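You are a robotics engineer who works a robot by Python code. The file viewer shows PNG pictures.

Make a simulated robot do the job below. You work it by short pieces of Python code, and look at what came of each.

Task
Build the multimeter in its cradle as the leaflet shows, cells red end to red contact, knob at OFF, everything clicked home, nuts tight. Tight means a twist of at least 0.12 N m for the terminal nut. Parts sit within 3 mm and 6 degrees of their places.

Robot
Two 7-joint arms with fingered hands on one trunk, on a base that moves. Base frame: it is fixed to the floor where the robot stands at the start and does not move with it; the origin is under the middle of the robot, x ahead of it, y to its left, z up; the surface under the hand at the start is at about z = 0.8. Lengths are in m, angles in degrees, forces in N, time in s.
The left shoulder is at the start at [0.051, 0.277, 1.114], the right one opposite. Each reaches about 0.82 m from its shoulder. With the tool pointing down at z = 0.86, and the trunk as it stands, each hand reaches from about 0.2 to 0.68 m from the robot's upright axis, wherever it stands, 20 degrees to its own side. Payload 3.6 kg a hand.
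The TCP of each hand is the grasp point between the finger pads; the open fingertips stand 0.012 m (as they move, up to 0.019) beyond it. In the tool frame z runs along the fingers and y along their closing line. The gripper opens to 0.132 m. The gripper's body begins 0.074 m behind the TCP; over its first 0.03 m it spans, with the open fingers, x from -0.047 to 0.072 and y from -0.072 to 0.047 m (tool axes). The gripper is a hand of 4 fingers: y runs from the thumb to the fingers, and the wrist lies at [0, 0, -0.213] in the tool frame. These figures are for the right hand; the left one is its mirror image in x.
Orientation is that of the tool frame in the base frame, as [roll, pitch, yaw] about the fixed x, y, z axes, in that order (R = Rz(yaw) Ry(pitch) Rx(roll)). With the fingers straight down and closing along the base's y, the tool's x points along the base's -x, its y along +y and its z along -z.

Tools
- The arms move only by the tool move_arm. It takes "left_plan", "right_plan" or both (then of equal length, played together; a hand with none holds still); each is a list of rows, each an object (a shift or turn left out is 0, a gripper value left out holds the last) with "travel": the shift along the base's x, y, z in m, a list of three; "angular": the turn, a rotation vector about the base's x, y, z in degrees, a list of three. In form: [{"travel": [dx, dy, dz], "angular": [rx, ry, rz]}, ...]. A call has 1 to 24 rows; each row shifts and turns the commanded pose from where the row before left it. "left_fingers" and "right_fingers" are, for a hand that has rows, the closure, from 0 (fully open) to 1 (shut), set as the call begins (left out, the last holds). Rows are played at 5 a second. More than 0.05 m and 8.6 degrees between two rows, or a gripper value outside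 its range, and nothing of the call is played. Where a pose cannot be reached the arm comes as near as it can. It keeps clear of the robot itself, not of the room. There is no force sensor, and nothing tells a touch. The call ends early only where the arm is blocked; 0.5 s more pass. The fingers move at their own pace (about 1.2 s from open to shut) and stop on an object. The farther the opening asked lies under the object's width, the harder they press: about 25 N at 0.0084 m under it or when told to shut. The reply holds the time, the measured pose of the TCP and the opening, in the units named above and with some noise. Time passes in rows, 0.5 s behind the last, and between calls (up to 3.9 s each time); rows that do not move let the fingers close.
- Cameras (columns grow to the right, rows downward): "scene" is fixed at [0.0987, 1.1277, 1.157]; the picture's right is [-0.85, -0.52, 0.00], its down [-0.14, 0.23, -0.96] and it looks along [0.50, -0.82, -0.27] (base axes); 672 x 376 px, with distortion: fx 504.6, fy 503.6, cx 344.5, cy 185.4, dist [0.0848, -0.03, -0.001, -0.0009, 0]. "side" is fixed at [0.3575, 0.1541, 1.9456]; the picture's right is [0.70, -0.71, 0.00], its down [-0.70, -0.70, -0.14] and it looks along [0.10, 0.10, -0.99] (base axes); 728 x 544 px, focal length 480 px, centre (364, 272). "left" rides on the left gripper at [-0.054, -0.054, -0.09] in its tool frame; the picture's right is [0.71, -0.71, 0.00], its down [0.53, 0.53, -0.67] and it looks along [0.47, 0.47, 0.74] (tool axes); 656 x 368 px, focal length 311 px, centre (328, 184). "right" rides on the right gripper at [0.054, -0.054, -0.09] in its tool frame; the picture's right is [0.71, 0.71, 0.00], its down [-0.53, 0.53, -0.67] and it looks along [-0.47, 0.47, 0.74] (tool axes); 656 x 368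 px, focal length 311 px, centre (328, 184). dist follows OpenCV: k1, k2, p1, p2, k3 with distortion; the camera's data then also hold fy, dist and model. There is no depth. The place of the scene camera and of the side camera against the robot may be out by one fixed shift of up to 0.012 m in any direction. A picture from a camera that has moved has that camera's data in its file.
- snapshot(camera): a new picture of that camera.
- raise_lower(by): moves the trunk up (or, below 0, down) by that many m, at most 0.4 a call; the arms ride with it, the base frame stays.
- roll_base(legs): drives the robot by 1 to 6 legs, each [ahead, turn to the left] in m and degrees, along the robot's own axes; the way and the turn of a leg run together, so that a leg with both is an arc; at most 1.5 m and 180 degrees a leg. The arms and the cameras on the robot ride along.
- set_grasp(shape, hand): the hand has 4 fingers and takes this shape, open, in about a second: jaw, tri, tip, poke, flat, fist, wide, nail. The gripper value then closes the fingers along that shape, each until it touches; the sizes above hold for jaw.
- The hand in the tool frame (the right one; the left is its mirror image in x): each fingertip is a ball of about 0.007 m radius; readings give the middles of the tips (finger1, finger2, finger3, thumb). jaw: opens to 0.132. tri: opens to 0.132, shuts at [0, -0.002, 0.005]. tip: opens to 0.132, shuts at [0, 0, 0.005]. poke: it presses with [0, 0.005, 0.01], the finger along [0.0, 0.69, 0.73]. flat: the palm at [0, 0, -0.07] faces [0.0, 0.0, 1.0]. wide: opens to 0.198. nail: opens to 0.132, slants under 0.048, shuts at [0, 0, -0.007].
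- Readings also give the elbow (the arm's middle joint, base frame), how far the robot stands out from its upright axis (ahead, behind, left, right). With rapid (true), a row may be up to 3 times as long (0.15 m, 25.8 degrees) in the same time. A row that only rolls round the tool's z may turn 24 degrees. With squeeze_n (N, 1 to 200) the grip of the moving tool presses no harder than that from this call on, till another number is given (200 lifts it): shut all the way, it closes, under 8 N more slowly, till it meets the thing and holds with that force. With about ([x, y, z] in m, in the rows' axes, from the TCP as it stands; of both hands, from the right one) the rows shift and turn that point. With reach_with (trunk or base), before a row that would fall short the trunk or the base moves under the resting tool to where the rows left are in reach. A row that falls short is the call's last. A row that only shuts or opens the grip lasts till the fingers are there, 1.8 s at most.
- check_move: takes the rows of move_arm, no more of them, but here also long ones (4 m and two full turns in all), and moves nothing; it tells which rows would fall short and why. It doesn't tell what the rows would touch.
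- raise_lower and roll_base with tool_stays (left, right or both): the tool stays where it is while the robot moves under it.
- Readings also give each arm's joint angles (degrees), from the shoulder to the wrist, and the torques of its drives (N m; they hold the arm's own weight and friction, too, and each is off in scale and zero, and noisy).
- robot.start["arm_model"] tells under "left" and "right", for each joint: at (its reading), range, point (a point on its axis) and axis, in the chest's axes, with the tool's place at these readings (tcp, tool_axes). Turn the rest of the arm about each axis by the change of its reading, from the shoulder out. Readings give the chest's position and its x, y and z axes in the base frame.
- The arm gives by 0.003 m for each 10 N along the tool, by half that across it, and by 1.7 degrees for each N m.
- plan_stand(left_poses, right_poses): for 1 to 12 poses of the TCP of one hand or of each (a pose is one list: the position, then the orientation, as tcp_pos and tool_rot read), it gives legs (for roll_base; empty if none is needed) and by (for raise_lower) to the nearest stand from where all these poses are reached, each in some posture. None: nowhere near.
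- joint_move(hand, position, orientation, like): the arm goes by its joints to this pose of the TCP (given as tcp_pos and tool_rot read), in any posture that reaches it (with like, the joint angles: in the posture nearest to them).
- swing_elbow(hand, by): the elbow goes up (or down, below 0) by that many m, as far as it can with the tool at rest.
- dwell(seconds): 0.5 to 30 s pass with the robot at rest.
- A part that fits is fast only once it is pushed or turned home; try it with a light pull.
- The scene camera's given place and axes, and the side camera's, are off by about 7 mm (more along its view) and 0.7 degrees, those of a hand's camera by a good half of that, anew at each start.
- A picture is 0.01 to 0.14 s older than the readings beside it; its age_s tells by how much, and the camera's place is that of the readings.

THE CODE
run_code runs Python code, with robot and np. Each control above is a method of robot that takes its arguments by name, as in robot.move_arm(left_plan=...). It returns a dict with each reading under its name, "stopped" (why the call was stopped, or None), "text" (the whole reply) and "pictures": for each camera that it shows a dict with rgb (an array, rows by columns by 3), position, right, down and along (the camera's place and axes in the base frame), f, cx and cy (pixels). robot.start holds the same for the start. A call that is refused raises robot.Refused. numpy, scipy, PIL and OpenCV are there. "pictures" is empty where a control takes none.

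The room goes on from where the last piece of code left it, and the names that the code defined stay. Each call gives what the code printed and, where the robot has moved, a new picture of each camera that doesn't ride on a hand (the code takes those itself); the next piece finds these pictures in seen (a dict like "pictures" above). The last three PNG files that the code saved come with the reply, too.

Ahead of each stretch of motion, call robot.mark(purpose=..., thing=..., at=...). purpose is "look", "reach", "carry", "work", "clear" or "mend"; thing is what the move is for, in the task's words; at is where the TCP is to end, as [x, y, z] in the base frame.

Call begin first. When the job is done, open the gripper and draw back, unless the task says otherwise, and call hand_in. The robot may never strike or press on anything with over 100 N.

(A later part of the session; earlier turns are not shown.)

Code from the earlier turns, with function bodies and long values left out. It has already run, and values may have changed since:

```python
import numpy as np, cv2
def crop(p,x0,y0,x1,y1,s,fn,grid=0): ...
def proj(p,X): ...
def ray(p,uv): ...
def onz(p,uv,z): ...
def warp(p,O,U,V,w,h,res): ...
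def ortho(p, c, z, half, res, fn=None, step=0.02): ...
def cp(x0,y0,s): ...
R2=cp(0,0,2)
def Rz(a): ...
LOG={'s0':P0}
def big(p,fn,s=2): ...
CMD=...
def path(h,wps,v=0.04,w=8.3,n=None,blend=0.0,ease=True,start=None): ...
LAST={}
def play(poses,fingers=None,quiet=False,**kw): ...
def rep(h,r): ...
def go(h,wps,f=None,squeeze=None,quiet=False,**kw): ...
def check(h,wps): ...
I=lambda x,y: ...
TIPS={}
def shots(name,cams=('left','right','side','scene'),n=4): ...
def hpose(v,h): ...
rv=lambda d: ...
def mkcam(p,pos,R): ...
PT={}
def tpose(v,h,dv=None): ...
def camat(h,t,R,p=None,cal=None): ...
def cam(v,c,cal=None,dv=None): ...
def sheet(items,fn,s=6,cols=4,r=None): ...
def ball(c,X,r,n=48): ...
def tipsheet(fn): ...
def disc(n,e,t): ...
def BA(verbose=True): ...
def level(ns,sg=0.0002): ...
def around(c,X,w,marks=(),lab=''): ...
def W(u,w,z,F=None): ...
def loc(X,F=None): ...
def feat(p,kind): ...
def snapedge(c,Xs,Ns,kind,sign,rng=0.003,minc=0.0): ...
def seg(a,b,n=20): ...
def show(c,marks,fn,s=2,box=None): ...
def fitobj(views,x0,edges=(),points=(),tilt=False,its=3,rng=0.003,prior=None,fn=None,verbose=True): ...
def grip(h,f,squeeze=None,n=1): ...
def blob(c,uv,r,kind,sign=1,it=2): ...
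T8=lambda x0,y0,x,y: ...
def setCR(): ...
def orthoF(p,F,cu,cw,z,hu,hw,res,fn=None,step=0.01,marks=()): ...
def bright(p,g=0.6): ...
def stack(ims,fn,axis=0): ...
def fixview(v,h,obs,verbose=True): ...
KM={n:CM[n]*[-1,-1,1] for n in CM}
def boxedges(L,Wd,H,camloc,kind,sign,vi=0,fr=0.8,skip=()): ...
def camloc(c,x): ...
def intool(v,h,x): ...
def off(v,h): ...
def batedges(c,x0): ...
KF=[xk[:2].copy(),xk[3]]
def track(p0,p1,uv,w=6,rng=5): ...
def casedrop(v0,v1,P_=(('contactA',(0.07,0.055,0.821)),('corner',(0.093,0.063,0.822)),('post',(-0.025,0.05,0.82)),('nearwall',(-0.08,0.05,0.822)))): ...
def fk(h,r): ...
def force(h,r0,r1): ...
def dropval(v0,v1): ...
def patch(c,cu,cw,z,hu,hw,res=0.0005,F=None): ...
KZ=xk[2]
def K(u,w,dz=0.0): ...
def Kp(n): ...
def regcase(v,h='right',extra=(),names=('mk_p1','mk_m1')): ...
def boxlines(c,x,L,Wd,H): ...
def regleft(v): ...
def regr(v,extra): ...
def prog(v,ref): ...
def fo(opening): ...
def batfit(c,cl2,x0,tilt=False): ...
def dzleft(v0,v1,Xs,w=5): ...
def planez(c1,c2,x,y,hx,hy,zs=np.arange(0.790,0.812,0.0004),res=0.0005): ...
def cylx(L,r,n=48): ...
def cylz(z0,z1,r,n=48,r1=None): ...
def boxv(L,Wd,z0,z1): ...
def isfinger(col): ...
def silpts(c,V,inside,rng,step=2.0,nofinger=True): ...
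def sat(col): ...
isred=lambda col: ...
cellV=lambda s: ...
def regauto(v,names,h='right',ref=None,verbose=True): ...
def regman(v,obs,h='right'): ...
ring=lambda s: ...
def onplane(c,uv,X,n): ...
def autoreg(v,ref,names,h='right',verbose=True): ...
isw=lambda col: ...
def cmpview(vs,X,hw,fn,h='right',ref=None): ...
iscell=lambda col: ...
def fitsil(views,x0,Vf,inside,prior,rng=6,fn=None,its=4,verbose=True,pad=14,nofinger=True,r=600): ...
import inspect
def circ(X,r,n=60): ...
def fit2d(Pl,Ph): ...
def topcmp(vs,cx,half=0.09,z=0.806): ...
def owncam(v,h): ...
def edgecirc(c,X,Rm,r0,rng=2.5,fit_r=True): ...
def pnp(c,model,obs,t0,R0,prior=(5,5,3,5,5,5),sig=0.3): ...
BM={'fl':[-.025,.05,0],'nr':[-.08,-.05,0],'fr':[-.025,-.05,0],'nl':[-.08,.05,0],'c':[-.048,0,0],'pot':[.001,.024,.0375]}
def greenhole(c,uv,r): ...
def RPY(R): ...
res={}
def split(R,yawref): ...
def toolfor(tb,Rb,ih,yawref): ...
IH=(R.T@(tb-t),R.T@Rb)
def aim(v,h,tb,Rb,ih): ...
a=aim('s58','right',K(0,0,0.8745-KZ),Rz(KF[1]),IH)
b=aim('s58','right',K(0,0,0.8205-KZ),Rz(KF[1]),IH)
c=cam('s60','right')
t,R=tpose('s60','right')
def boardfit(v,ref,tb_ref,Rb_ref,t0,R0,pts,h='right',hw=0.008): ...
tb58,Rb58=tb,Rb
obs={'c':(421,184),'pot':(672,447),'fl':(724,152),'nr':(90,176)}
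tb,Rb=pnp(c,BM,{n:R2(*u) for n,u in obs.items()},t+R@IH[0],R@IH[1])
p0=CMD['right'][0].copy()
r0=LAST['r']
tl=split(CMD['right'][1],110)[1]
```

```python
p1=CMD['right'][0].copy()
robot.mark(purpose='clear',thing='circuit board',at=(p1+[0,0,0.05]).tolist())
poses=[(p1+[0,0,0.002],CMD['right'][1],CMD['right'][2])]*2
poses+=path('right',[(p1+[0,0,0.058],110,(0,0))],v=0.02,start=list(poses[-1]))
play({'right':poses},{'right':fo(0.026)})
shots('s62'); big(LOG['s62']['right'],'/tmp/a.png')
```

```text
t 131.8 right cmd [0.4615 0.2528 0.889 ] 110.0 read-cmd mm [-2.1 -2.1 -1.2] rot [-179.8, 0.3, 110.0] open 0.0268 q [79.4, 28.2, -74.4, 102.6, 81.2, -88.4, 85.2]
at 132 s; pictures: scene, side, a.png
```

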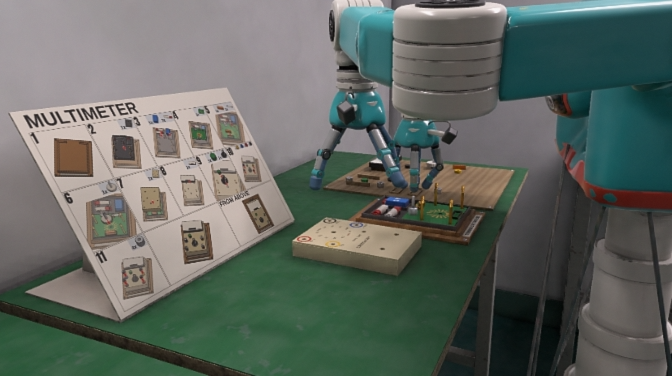

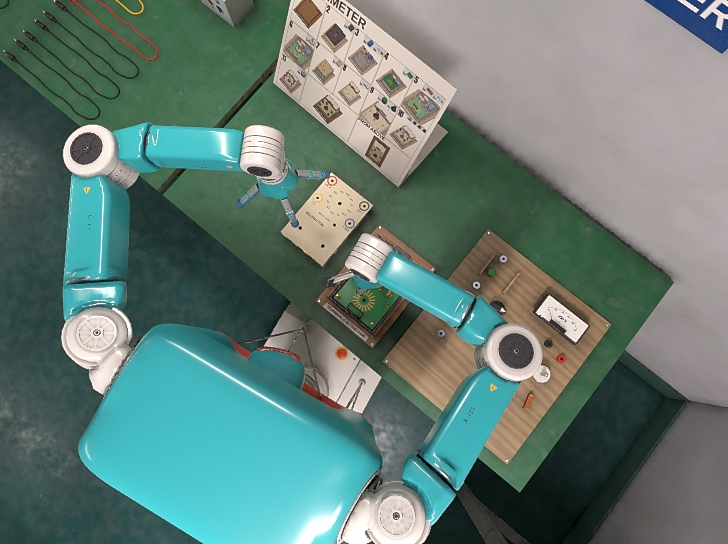

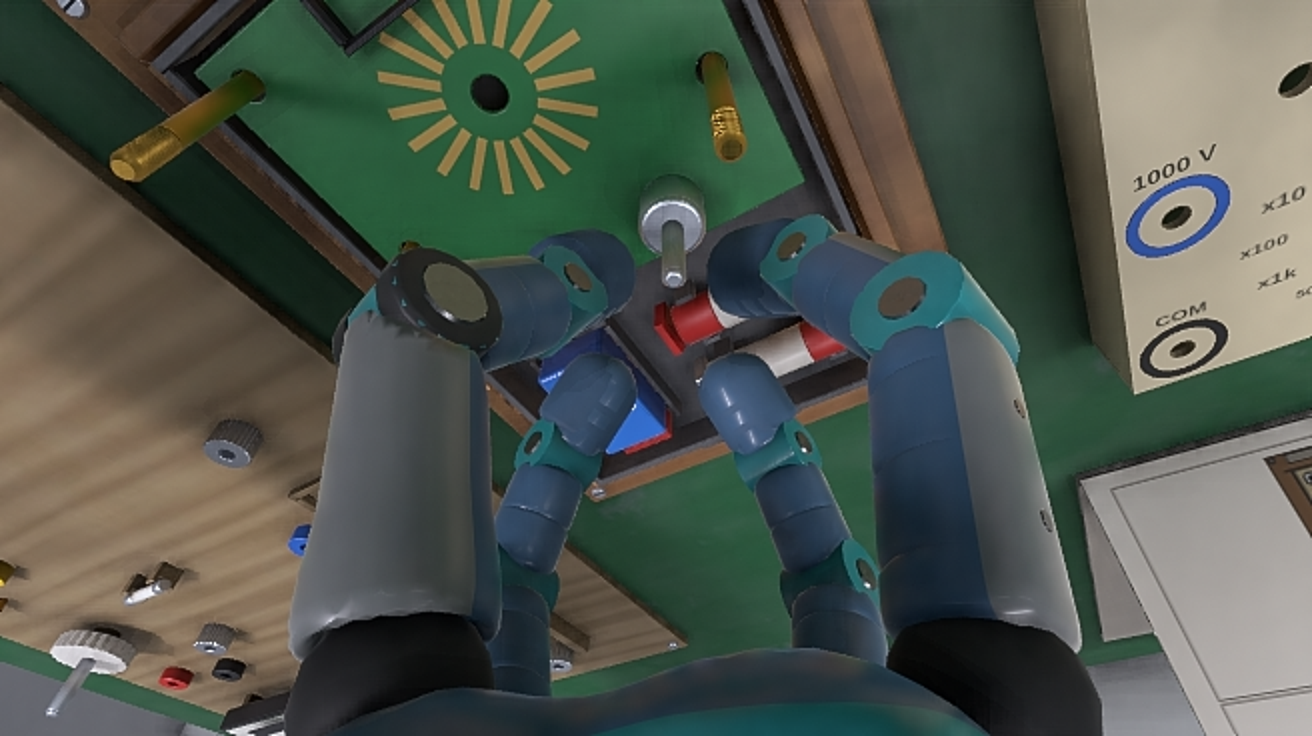

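```python
KM['post_nr']=(-0.08,-0.05,0.0468); KM['post_nl']=(-0.08,0.05,0.0468)
regman('s62',{'post_fl':(732,148),'post_nr':(122,167),'blue':(1177,216),'blk':(1183,349),'cr_nr':(71,5),'cr_fr':(598,491),'nutA':(229,453),'nutD':(211,647),'colR':(174,683),'rot_tip':(52,711),'tray_fl':(673,647)})
c=cam('s62','right'); t,R=tpose('s62','right'); print(off('s62','right'))
def onboard(c,uv,tb,Rb,z=0):
    d=Rb.T@ray(c,uv); o=Rb.T@(c['position']-tb); return o+d*(z-o[2])/d[2]
c58=cam('s58','right'); print('corner nr',onboard(c58,R2(23,158),tb58,Rb58))
tb,Rb=boardfit('s62','s58',tb58,Rb58,K(0,0,0.819-KZ),Rz(KF[1]),[[-.048,0,0],[-.048,.018,0],[-.048,-.018,0],[-.030,0,0],[-.035,.013,0],[-.035,-.013,0],[-.061,-.013,0]])
print(loc(tb,KF),RPY(Rb))
BM['cnr']=list(onboard(c58,R2(23,158),tb58,Rb58))
tb,Rb=pnp(c,BM,{'c':R2(490,93),'pot':R2(674,278),'cnr':R2(194,73),'fl':R2(712,69)},tb,Rb,prior=(2,2,2,.3,.3,1)); print(loc(tb,KF),RPY(Rb))
print('corner fl',onboard(c,R2(803,181),tb,Rb))
B0=K(-.025,-.05,0)
it=[]
for v in('s51','s52','s54'):
    it.append(around(cam(v,'right'),np.r_[B0[:2],0.814],30,[circ(np.r_[B0[:2],0.8105],0.0062),circ(np.r_[B0[:2],0.8165],0.006)],v))
sheet(it,'/tmp/a.png',r=500)
```

```text
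view s62 right [-0.27 -0.19 -0.04 -0.02 -0.01 -0.  ] res [-0.2 -0.7 -0.   0.3  0.1  0.7 -0.2  0.1  0.2 -0.7 -0.   0.8 -0.1 -0.2 -0.5  0.5  0.4 -0.4  0.5  1.7 -0.1 -1.6]
[-0.0027 -0.0024 -0.0009]
corner nr [-0.0884 -0.0587  0.    ]
pnp d [ 0.54 -1.38  0.89 -0.31 -0.9  -0.06] sd [0.2  0.44 1.05 1.12 0.95 0.29] res [ 0.   0.  -0.   0.1 -0.1  0.1 -0.  -0.1  0.1 -0.1 -0.  -0. ]
pnp d [-0.11  0.13  0.31  0.15  0.23 -0.01] sd [0.2  0.43 1.04 1.1  0.94 0.29] res [-0.  -0.  -0.1  0.  -0.   0.   0.   0.   0.1 -0.1  0.1  0. ]
[ 0.0003 -0.0013  0.8202] [-0.23 -0.64  6.08]
pnp d [ 0.    0.27  0.98 -0.21  0.01 -0.14] sd [0.11 0.17 0.46 0.19 0.28 0.11] res [-0.1  0.1  0.2  0.2  0.1 -0.2 -0.2 -0.2]
[ 0.0003 -0.001   0.8212] [-0.44 -0.61  5.95]
corner fl [0.0132 0.0583 0.    ]
at 132 s; pictures: a.png
```

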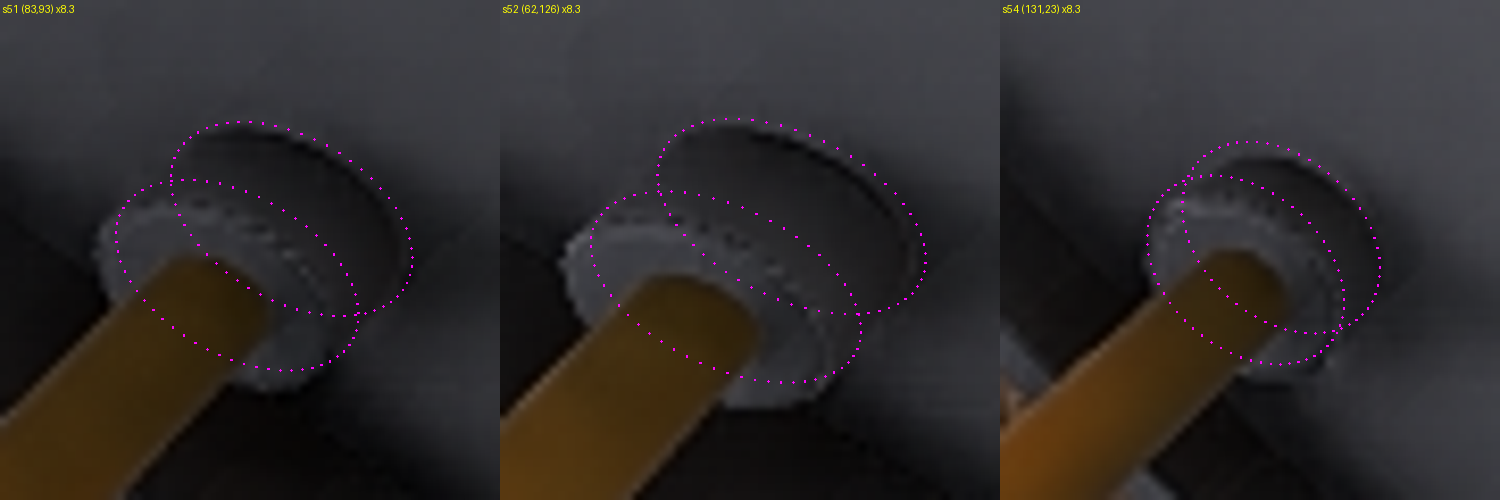

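```python
BT=np.r_[K(0.0003,-0.001)[:2],0.8204]; BR=Rz(6.0)
def Bd(u,w,dz=0): return BT+BR@np.array([u,w,dz])
regman('s57',{'nutA':(1033,47),'nutD':(623,556),'colK':(598,606),'nutB':(1140,444),'nutC':(1130,578),'tray_fl':(1297,541)})
regman('s56',{'nutA':(1134,113),'nutD':(622,642),'colK':(594,685),'nutB':(1209,536),'nutC':(1181,661)})
S0=np.array([0.5207,-0.2095,0.809])
vs=[]
for v in LOG:
    if 'right' in LOG[v]:
        try: c=cam(v,'right')
        except: continue
        u=proj(c,S0)
        if 10<u[0]<646 and 10<u[1]<358 and (S0-c['position'])@c['along']>0: vs.append((round(np.linalg.norm(c['position']-S0),3),v))
vs.sort(); print(vs)
sheet([around(cam(v,'right'),S0,45,[S0],v) for _,v in vs[:8]],'/tmp/a.png',r=450)
crop(LOG['s56']['right'],50,0,210,80,9,'/tmp/b.png',10)
```

```text
view s57 right [ 0.35  0.22  0.1  -0.08  0.05 -0.09] res [ 0.5 -0.3  0.1  0.5  0.2  0.2 -3.4  0.3  0.1 -1.4 -0.2  0.4]
view s56 right [-0.73 -0.22 -0.31 -0.07  0.1  -0.05] res [ 0.4 -0.1 -0.3  0.7  0.1 -0.1 -3.9  0.1  0.3 -0.7]
[(np.float64(0.158), 's13'), (np.float64(0.158), 's14'), (np.float64(0.18), 's12'), (np.float64(0.246), 's56'), (np.float64(0.254), 's55'), (np.float64(0.262), 's57'), (np.float64(0.287), 's11'), (np.float64(0.449), 's0'), (np.float64(0.491), 's1')]
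at 132 s; pictures: a.png, b.png
```

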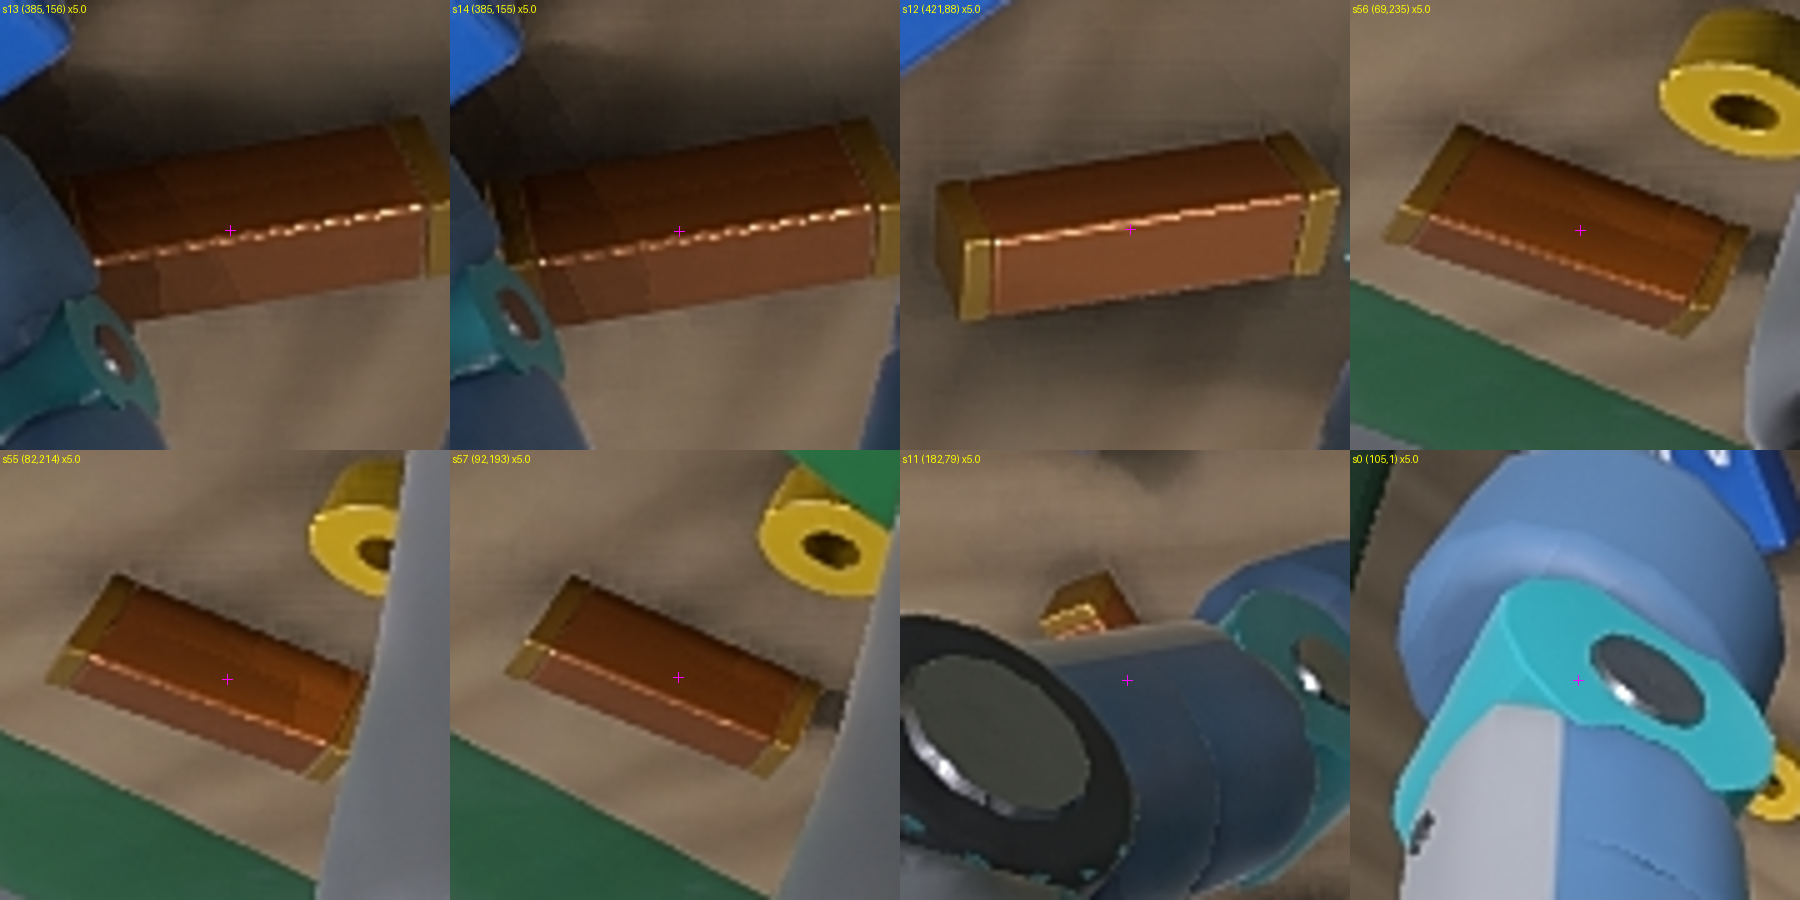

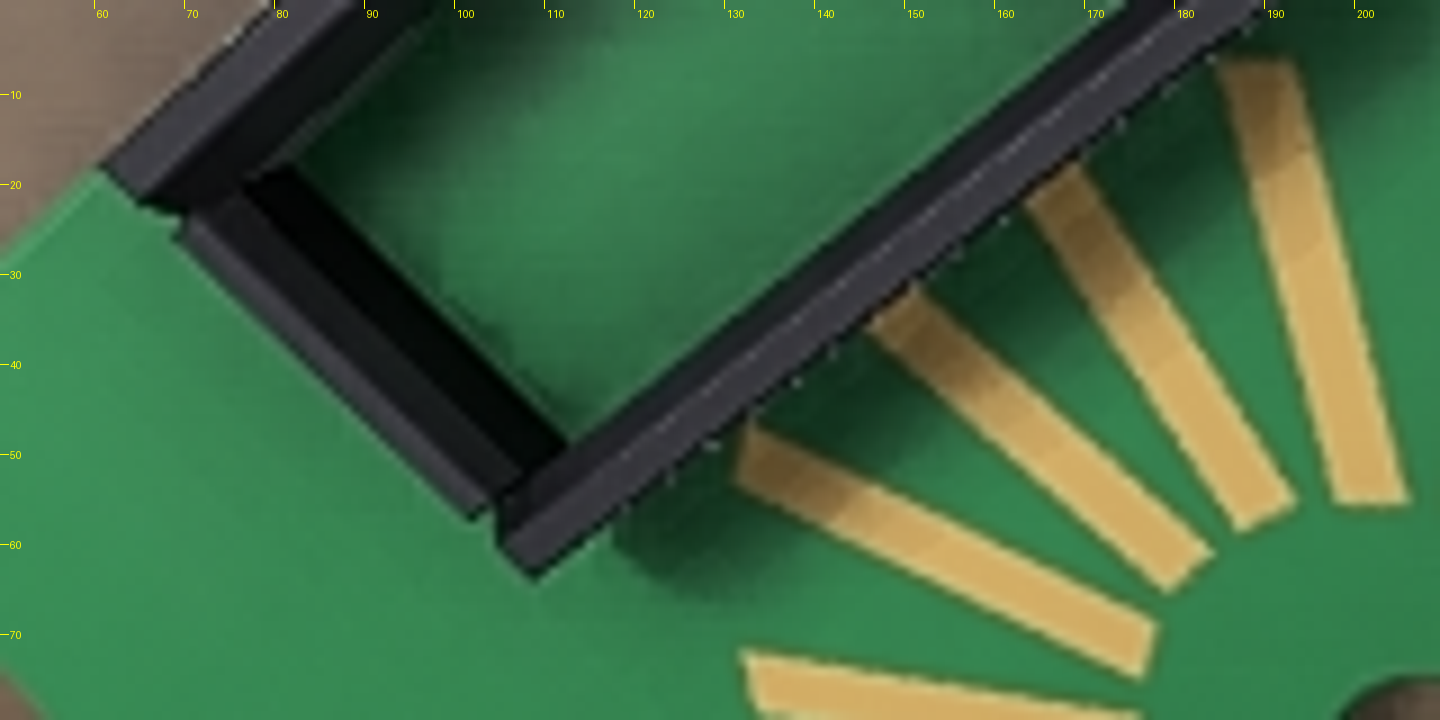

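```python
c56=cam('s56','right'); t,R=tpose('s56','right'); tb56,Rb56=t+R@res['s56'][0],R@res['s56'][1]
f9=cp(50,0,9)
for lab,u,z in(('near-right floor',(293,165),0),('far-right floor',(570,440),0),('far wall floor',(1130,2),0),('near wall floor',(435,2),0),('far-right top outer',(535,580),.004),('near-right top outer',(100,165),.004),('far-right top outer',(535,580),.005),('near-right top outer',(100,165),.005)):
    print(lab,z,np.round(onboard(c56,f9(*u),tb56,Rb56,z)*1e3,1))
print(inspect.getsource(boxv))
isor=lambda col:(col[...,0]>col[...,2]*1.9)&(col[...,0]>col[...,1]*1.15)
xs=fitsil([cam(v,'right') for v in('s12','s56','s57','s55')],[0.5207,-0.2095,0.809,21,0,0,38,10,10],lambda s:[boxv(s[0]*1e-3,s[1]*1e-3,s[2]*1e-3)],isor,[3,3,1,10,0,0,3,2,2],fn='/tmp/a.png',r=450)
ortho(cam('s11','right'),[0.452,-0.068],0.8095,0.07,0.00015,'/tmp/b.png',0.01)
```

```text
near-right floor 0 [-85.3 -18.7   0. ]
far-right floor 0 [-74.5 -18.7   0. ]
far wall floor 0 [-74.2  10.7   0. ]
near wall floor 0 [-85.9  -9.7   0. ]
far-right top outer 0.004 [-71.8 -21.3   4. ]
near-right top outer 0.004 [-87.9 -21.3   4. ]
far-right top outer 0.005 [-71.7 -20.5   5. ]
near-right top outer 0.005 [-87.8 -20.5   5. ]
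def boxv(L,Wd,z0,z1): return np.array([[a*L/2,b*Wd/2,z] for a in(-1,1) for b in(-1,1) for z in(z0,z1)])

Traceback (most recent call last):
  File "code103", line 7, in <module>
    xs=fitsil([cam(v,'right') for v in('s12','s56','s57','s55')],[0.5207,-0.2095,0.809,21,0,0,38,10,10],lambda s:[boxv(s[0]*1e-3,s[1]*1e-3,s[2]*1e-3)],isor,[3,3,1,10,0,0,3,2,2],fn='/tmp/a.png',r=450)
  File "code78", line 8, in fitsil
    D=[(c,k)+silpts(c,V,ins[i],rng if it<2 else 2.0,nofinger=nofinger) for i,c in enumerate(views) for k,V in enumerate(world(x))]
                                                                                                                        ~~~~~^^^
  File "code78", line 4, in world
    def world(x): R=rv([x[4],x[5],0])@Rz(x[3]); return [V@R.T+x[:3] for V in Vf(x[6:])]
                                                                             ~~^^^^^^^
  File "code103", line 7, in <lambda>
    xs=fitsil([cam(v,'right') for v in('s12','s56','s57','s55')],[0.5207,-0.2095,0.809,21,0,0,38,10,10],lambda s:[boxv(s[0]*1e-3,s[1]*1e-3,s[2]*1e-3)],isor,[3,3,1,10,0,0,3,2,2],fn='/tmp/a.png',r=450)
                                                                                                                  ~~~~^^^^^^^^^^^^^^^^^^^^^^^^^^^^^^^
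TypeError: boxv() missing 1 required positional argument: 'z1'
at 132 s; pictures: none, as the robot has not moved
```

```python
shV=lambda s:[boxv(s[0]*1e-3,s[1]*1e-3,-s[2]*.5e-3,s[2]*.5e-3)]
xs=fitsil([cam(v,'right') for v in('s12','s56','s57','s55')],[0.5207,-0.2095,0.809,21,0,0,36,10,10],shV,isor,[3,3,1,10,0,0,3,2,2],fn='/tmp/a.png',r=450)
ortho(cam('s11','right'),[0.452,-0.068],0.8105,0.07,0.00015,'/tmp/b.png',0.01);
print(TIPS[('s51','right')])
```

```text
sil [ 0.5196 -0.2088  0.81  ] [22.69  0.    0.   35.46  9.36 11.62] sd [0.14 0.17 0.14 1.39 0.19 0.77 0.28] n [100, 89, 79, 77] rms 0.41
[[ 0.0881  0.0002 -0.0018]
 [ 0.      0.0125  0.0055]
 [-0.0916  0.0002 -0.0054]
 [ 0.0005 -0.0104  0.0058]]
at 132 s; pictures: a.png, b.png
```

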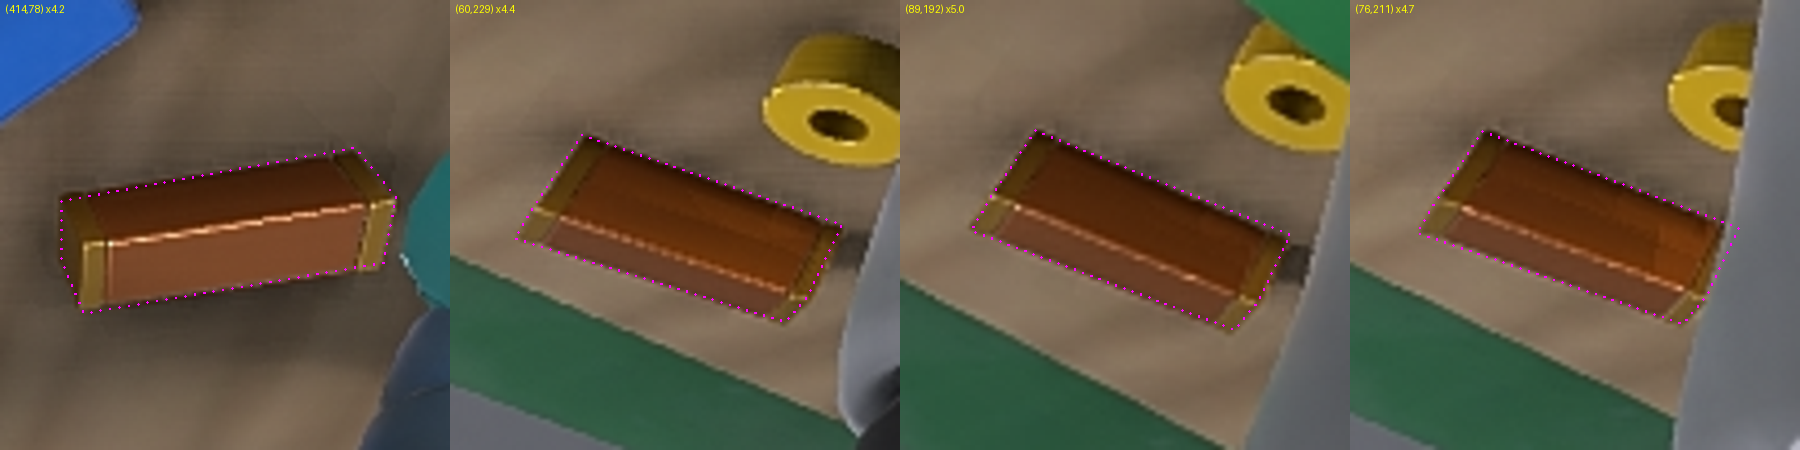

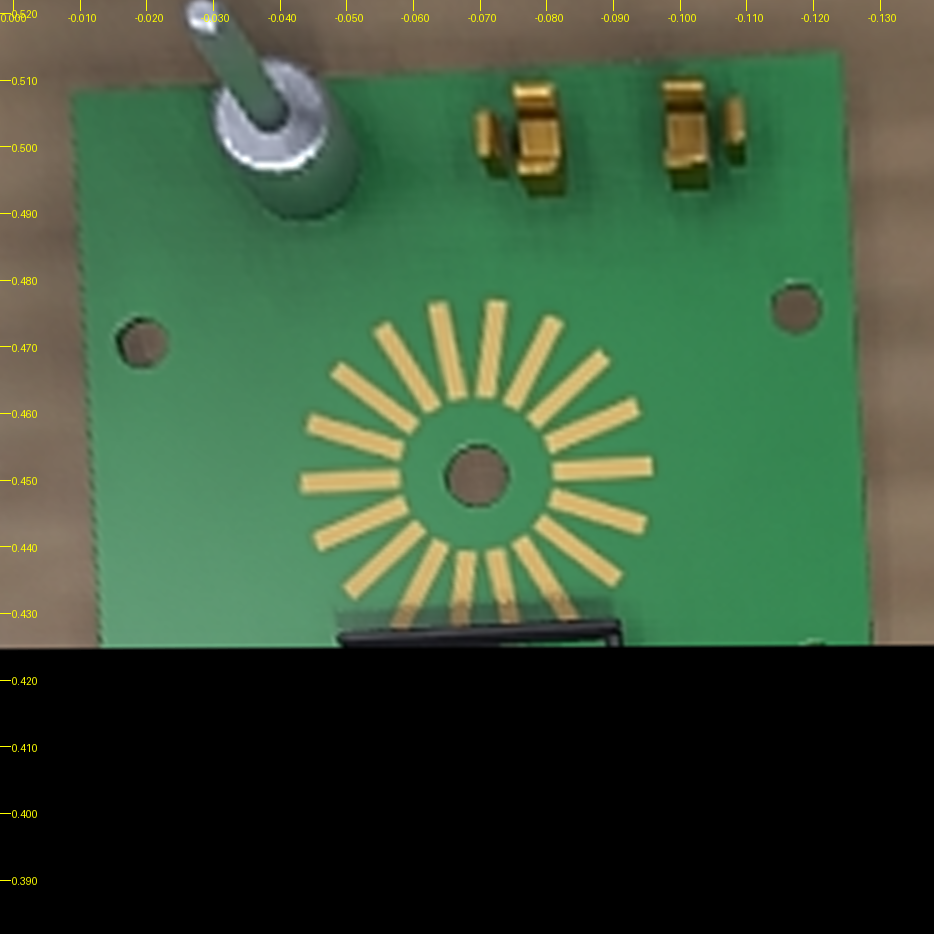

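```python
def views_of(X,maxd=0.45,h='right',since=None):
    vs=[]
    for v in LOG:
        if h in LOG[v]:
            try: c=cam(v,h)
            except: continue
            u=proj(c,X); d=np.linalg.norm(c['position']-X)
            if 10<u[0]<646 and 10<u[1]<358 and (X-c['position'])@c['along']>0 and d<maxd: vs.append((round(float(d),3),v))
    return sorted(vs)
Rt=PT['rot_tip']; X=np.r_[Rt[:2],0.815]; vs=views_of(X); print(Rt,vs)
M=[circ(np.r_[Rt[:2],0.804],0.021),circ(np.r_[Rt[:2],0.818],0.021),circ(Rt,0.002)]
sheet([around(cam(v,'right'),X+[0,0,0.008],int(14/d),M,v) for d,v in vs[:12]],'/tmp/a.png',r=450)
X=np.array([0.552,-0.094,0.812]); vs=views_of(X); print(vs)
sheet([around(cam(v,'right'),X,int(8/d),[X],v) for d,v in vs[:12]],'/tmp/b.png',r=450)
```

```text
[ 0.5859 -0.1849  0.8524] [(0.178, 's13'), (0.178, 's14'), (0.208, 's12'), (0.259, 's56'), (0.266, 's55'), (0.273, 's57'), (0.314, 's11')]
[(0.112, 's50'), (0.142, 's49'), (0.185, 's56'), (0.194, 's55'), (0.205, 's57'), (0.291, 's11'), (0.426, 's60'), (0.427, 's61'), (0.431, 's51'), (0.435, 's54'), (0.442, 's59'), (0.446, 's62'), (0.449, 's58')]
at 132 s; pictures: a.png, b.png
```

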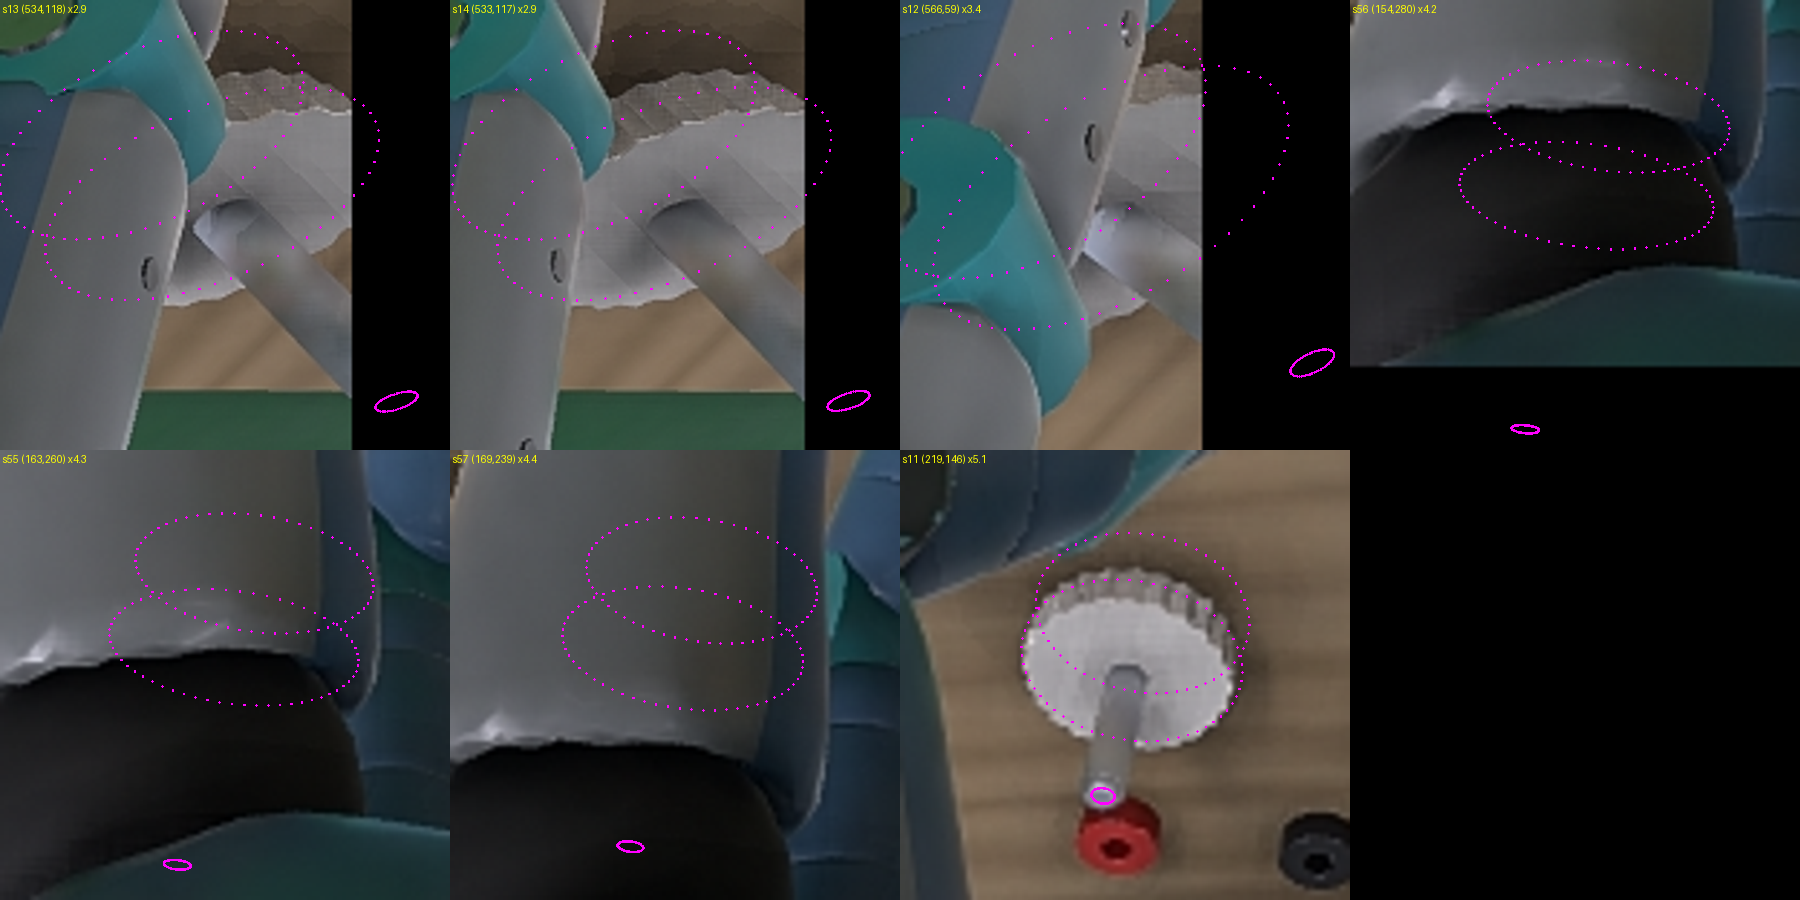

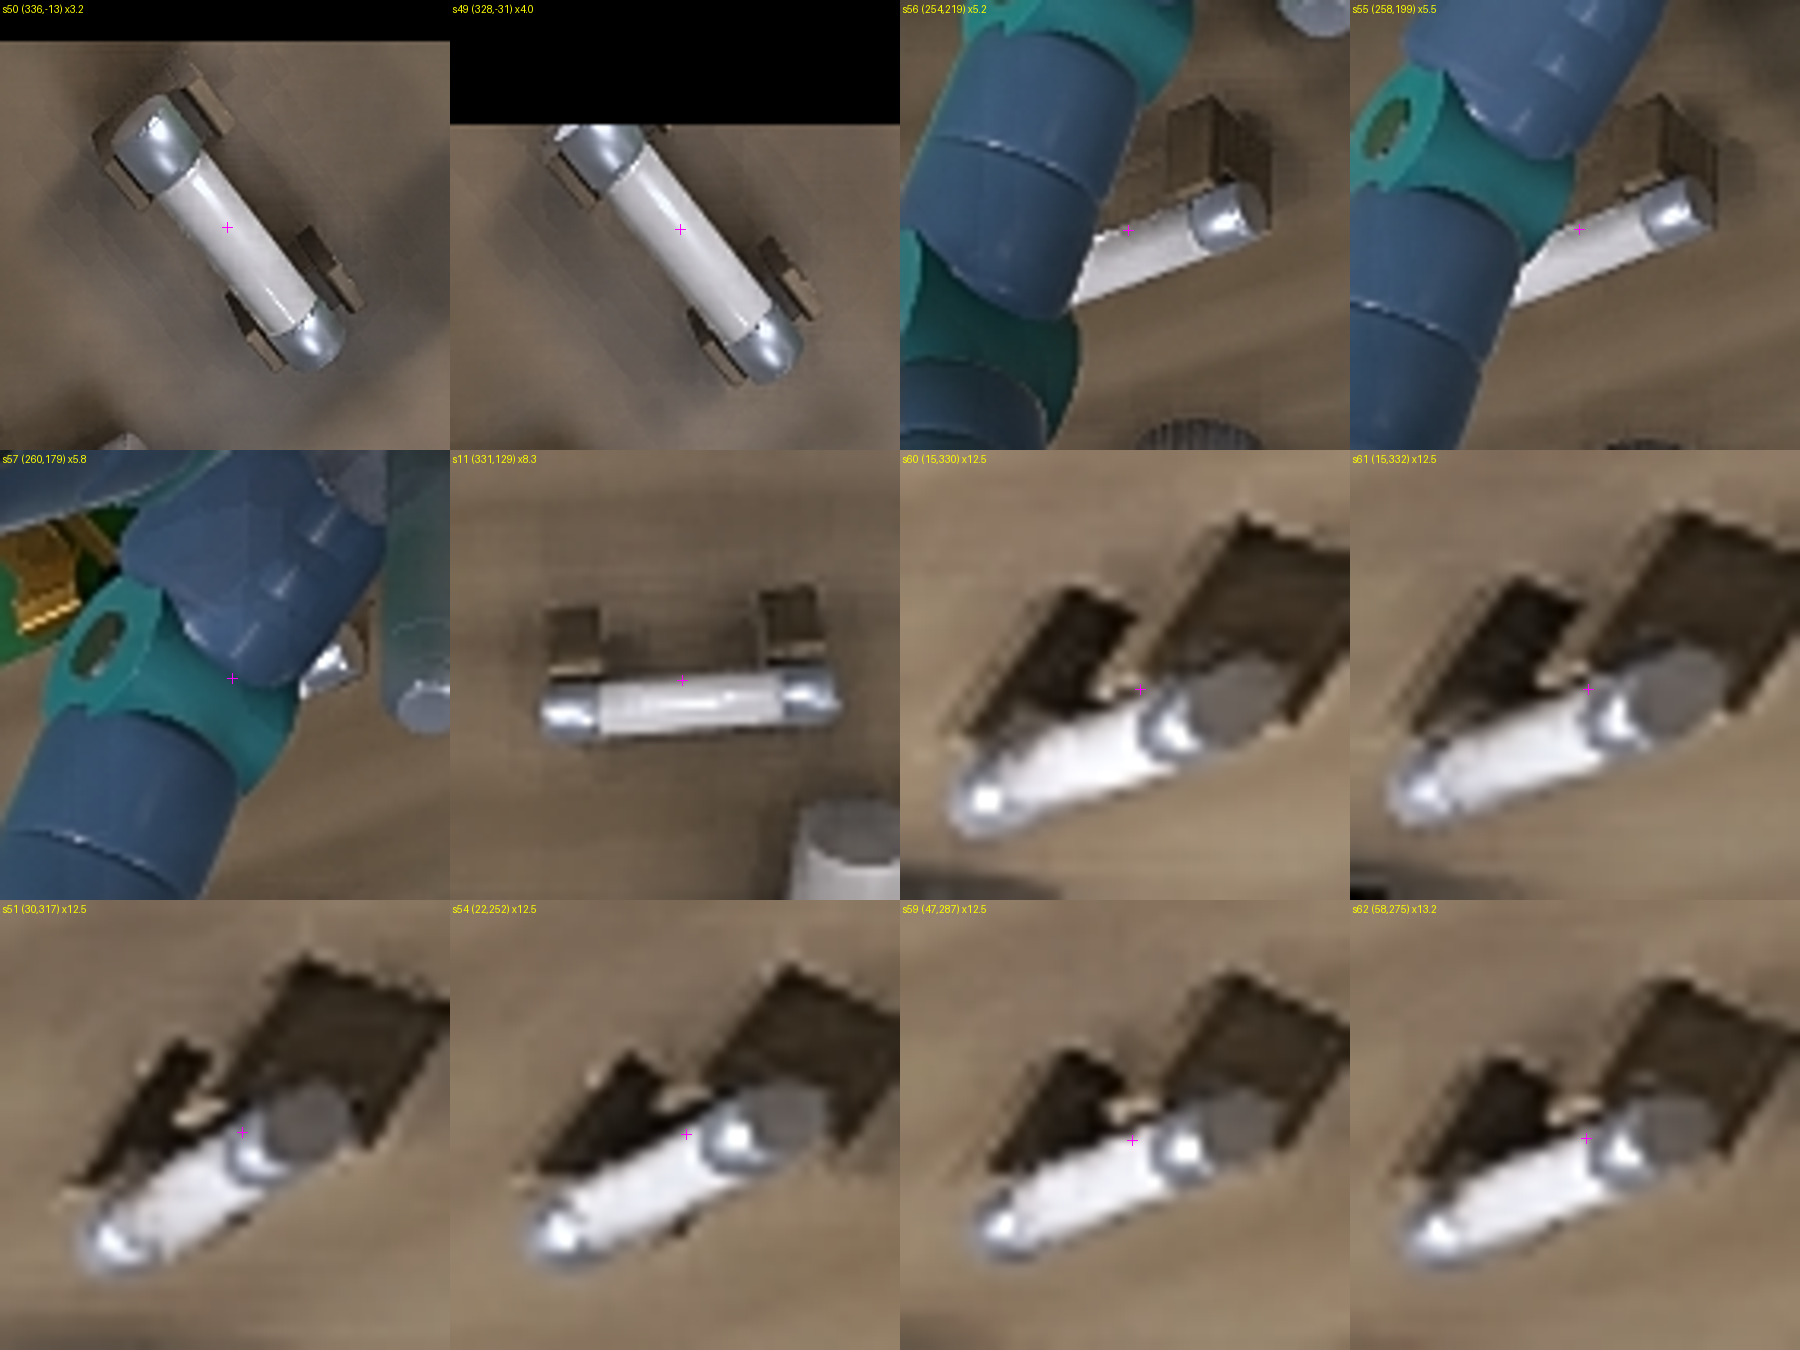

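```python
S=xs[:3].copy(); yS=22.7+45
ph=np.r_[S[0]+0.002,S[1]+0.002,0.838]
print(check('right',[(ph+[0,0,0.05],yS),(ph,yS),(ph-[0,0,0.02],yS)]))
robot.mark(purpose='reach',thing='shunt',at=ph.tolist())
go('right',[([0.47,0.17,0.893],102),(ph+[0,0.01,0.04],yS),(ph,yS)],f=fo(0.032),blend=0.04,v=0.045)
shots('s63'); big(LOG['s63']['right'],'/tmp/a.png')
```

```text
every row is in reach
t 134.8 right cmd [ 0.5216 -0.2068  0.838 ] 67.7 read-cmd mm [-1.6 -1.8 -0.5] rot [-180.0, 0.0, 68.0] open 0.0331 q [44.7, 100.9, -72.6, 116.6, 88.0, -57.0, 66.8]
at 135 s; pictures: scene, side, a.png
```

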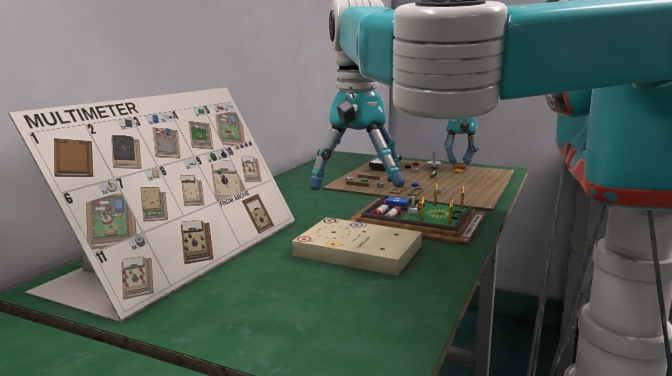

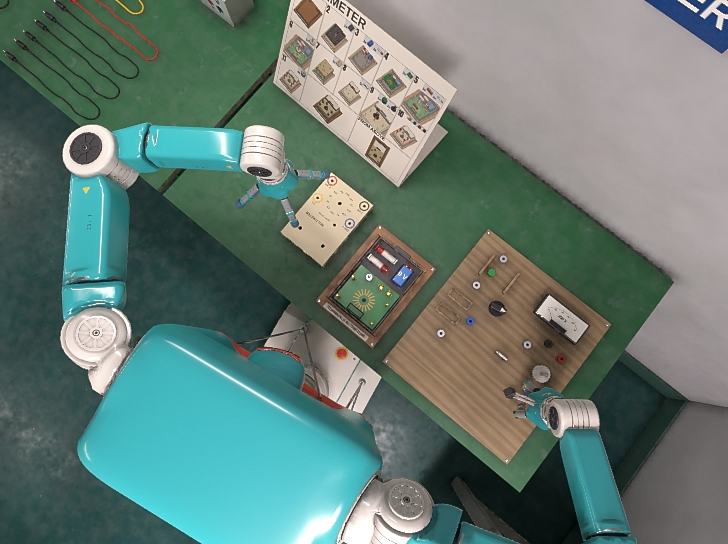

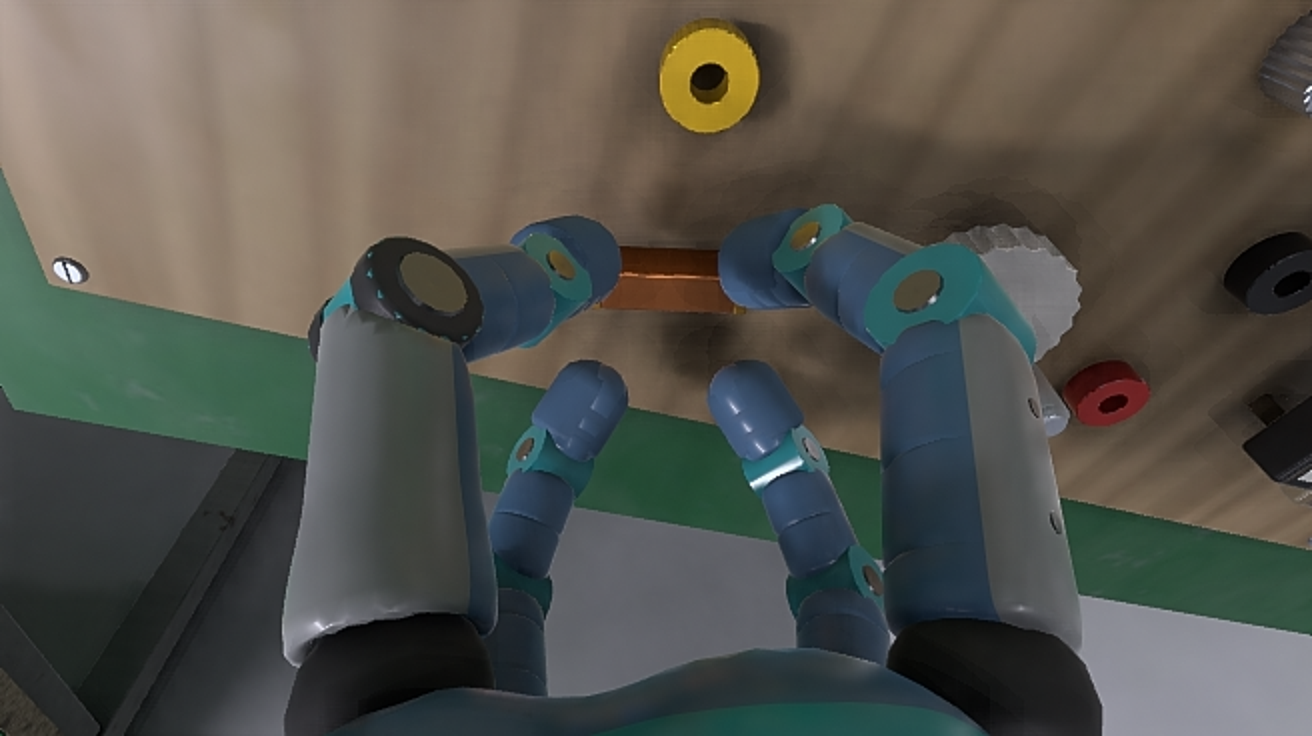

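```python
regman('s63',{'colK':(1291,283),'colR':(1113,403),'rot_tip':(1054,422)})
c=cam('s63','right'); t,R=tpose('s63','right'); print(off('s63','right'))
print('yellow',onz(c,R2(709,83),0.8113), 'tray nr',onz(c,R2(69,270),PT['tray_fl'][2]))
xs=fitsil([c]+[cam(v,'right') for v in('s12','s56','s57')],xs,shV,isor,[3,3,1,10,0,0,1,1,1],fn='/tmp/a.png',r=450)
print(intool('s63','right',xs), xs[:3]-t)
x1=fitsil([c],xs,shV,isor,[3,3,0,10,0,0,0,0,0]); print(x1[:3]-t)
a=onz(c,R2(747,315),xs[2]+0.0058); Rr=Rz(xs[3]); print('far right corner, local',Rr.T@(a-xs[:3]))
```

```text
view s63 right [-0.71 -1.31 -0.19 -0.    0.07  0.04] res [-0.5 -0.8  0.4 -0.3 -0.   1.3]
[-0.0016 -0.0032 -0.001 ]
yellow [ 0.5093 -0.1666  0.8113] tray nr [ 0.3901 -0.2655  0.8047]
sil [ 0.5198 -0.2091  0.8099] [21.18  0.    0.   35.69  9.33 11.5 ] sd [0.11 0.11 0.12 0.63 0.18 0.37 0.24] n [62, 101, 89, 78] rms 0.37
(array([ 0.0007, -0.0005,  0.0271]), np.float64(-46.788700649174444)) [-0.0003  0.0009 -0.0271]
sil [ 0.5204 -0.209   0.8099] [22.88  0.    0.   35.69  9.33 11.5 ] sd [0.37 0.17 0.26] n [63] rms 0.48
[ 0.0004  0.001  -0.0271]
far right corner, local [ 0.0185 -0.0055  0.0058]
at 135 s; pictures: a.png
```

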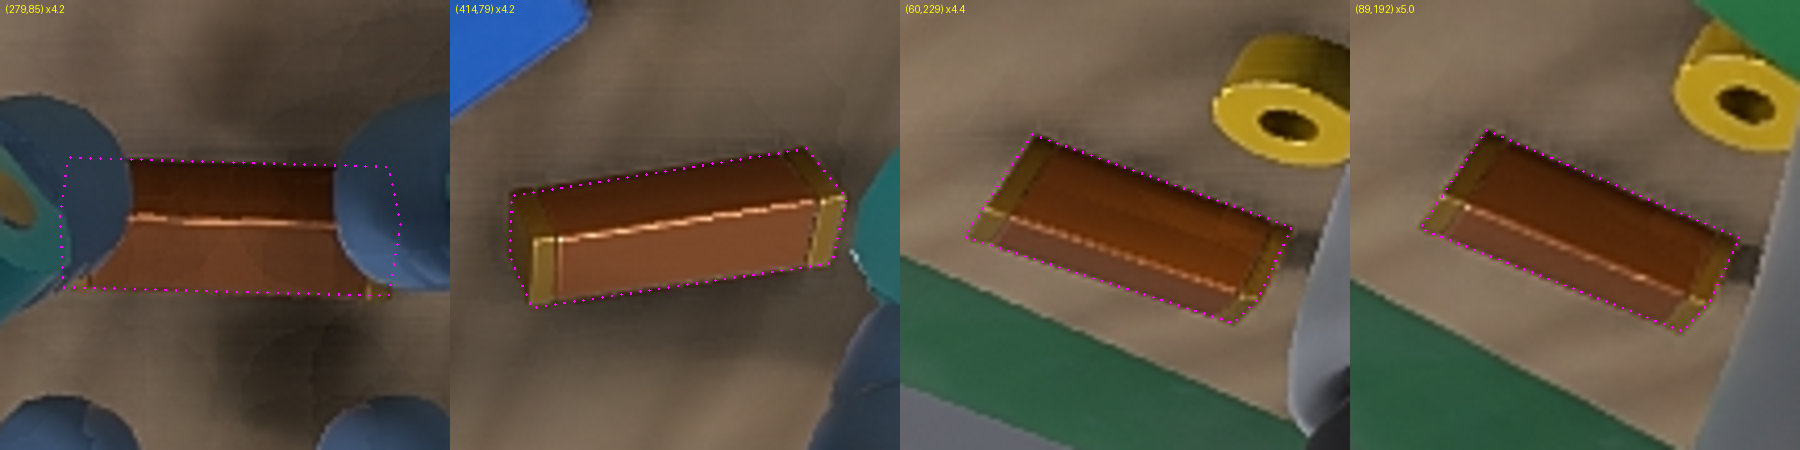

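```python
PT['colY']=np.array([0.5093,-0.1666,0.8113]); PT['tray_nr']=np.array([0.3901,-0.2655,0.8047])
p0=CMD['right'][0].copy(); pg=p0+[0.0003,0.001,-0.0180]
D=Bd(-0.08,0)
print(check('right',[(pg+[0,0,0.08],yS),(np.r_[D[:2],0.9],141),(np.r_[D[:2],0.83],141)]))
robot.mark(purpose='reach',thing='shunt',at=pg.tolist())
go('right',[(pg,None)],v=0.01)
grip('right',1.0,10)
shots('s64',cams=('right',)); big(LOG['s64']['right'],'/tmp/a.png')
```

```text
every row is in reach
t 135.7 right cmd [ 0.5219 -0.2058  0.82  ] 67.7 read-cmd mm [-3.2 -1.7 -1. ] rot [-180.0, 0.0, 68.0] open 0.0331 q [43.4, 98.7, -73.4, 115.5, 85.7, -55.7, 68.0]
t 137.1 right cmd [ 0.5219 -0.2058  0.82  ] 67.7 read-cmd mm [-3.2 -1.7 -0.9] rot [-180.0, 0.0, 68.0] open 0.0163 q [43.4, 98.7, -73.4, 115.6, 85.7, -55.7, 68.1]
tips [[0.014, 0.0, 0.0038], [0.0005, 0.0114, 0.0049], [-0.0131, -0.0003, 0.0037], [0.0001, -0.0126, 0.0039]]
at 137 s; pictures: scene, side, a.png
```

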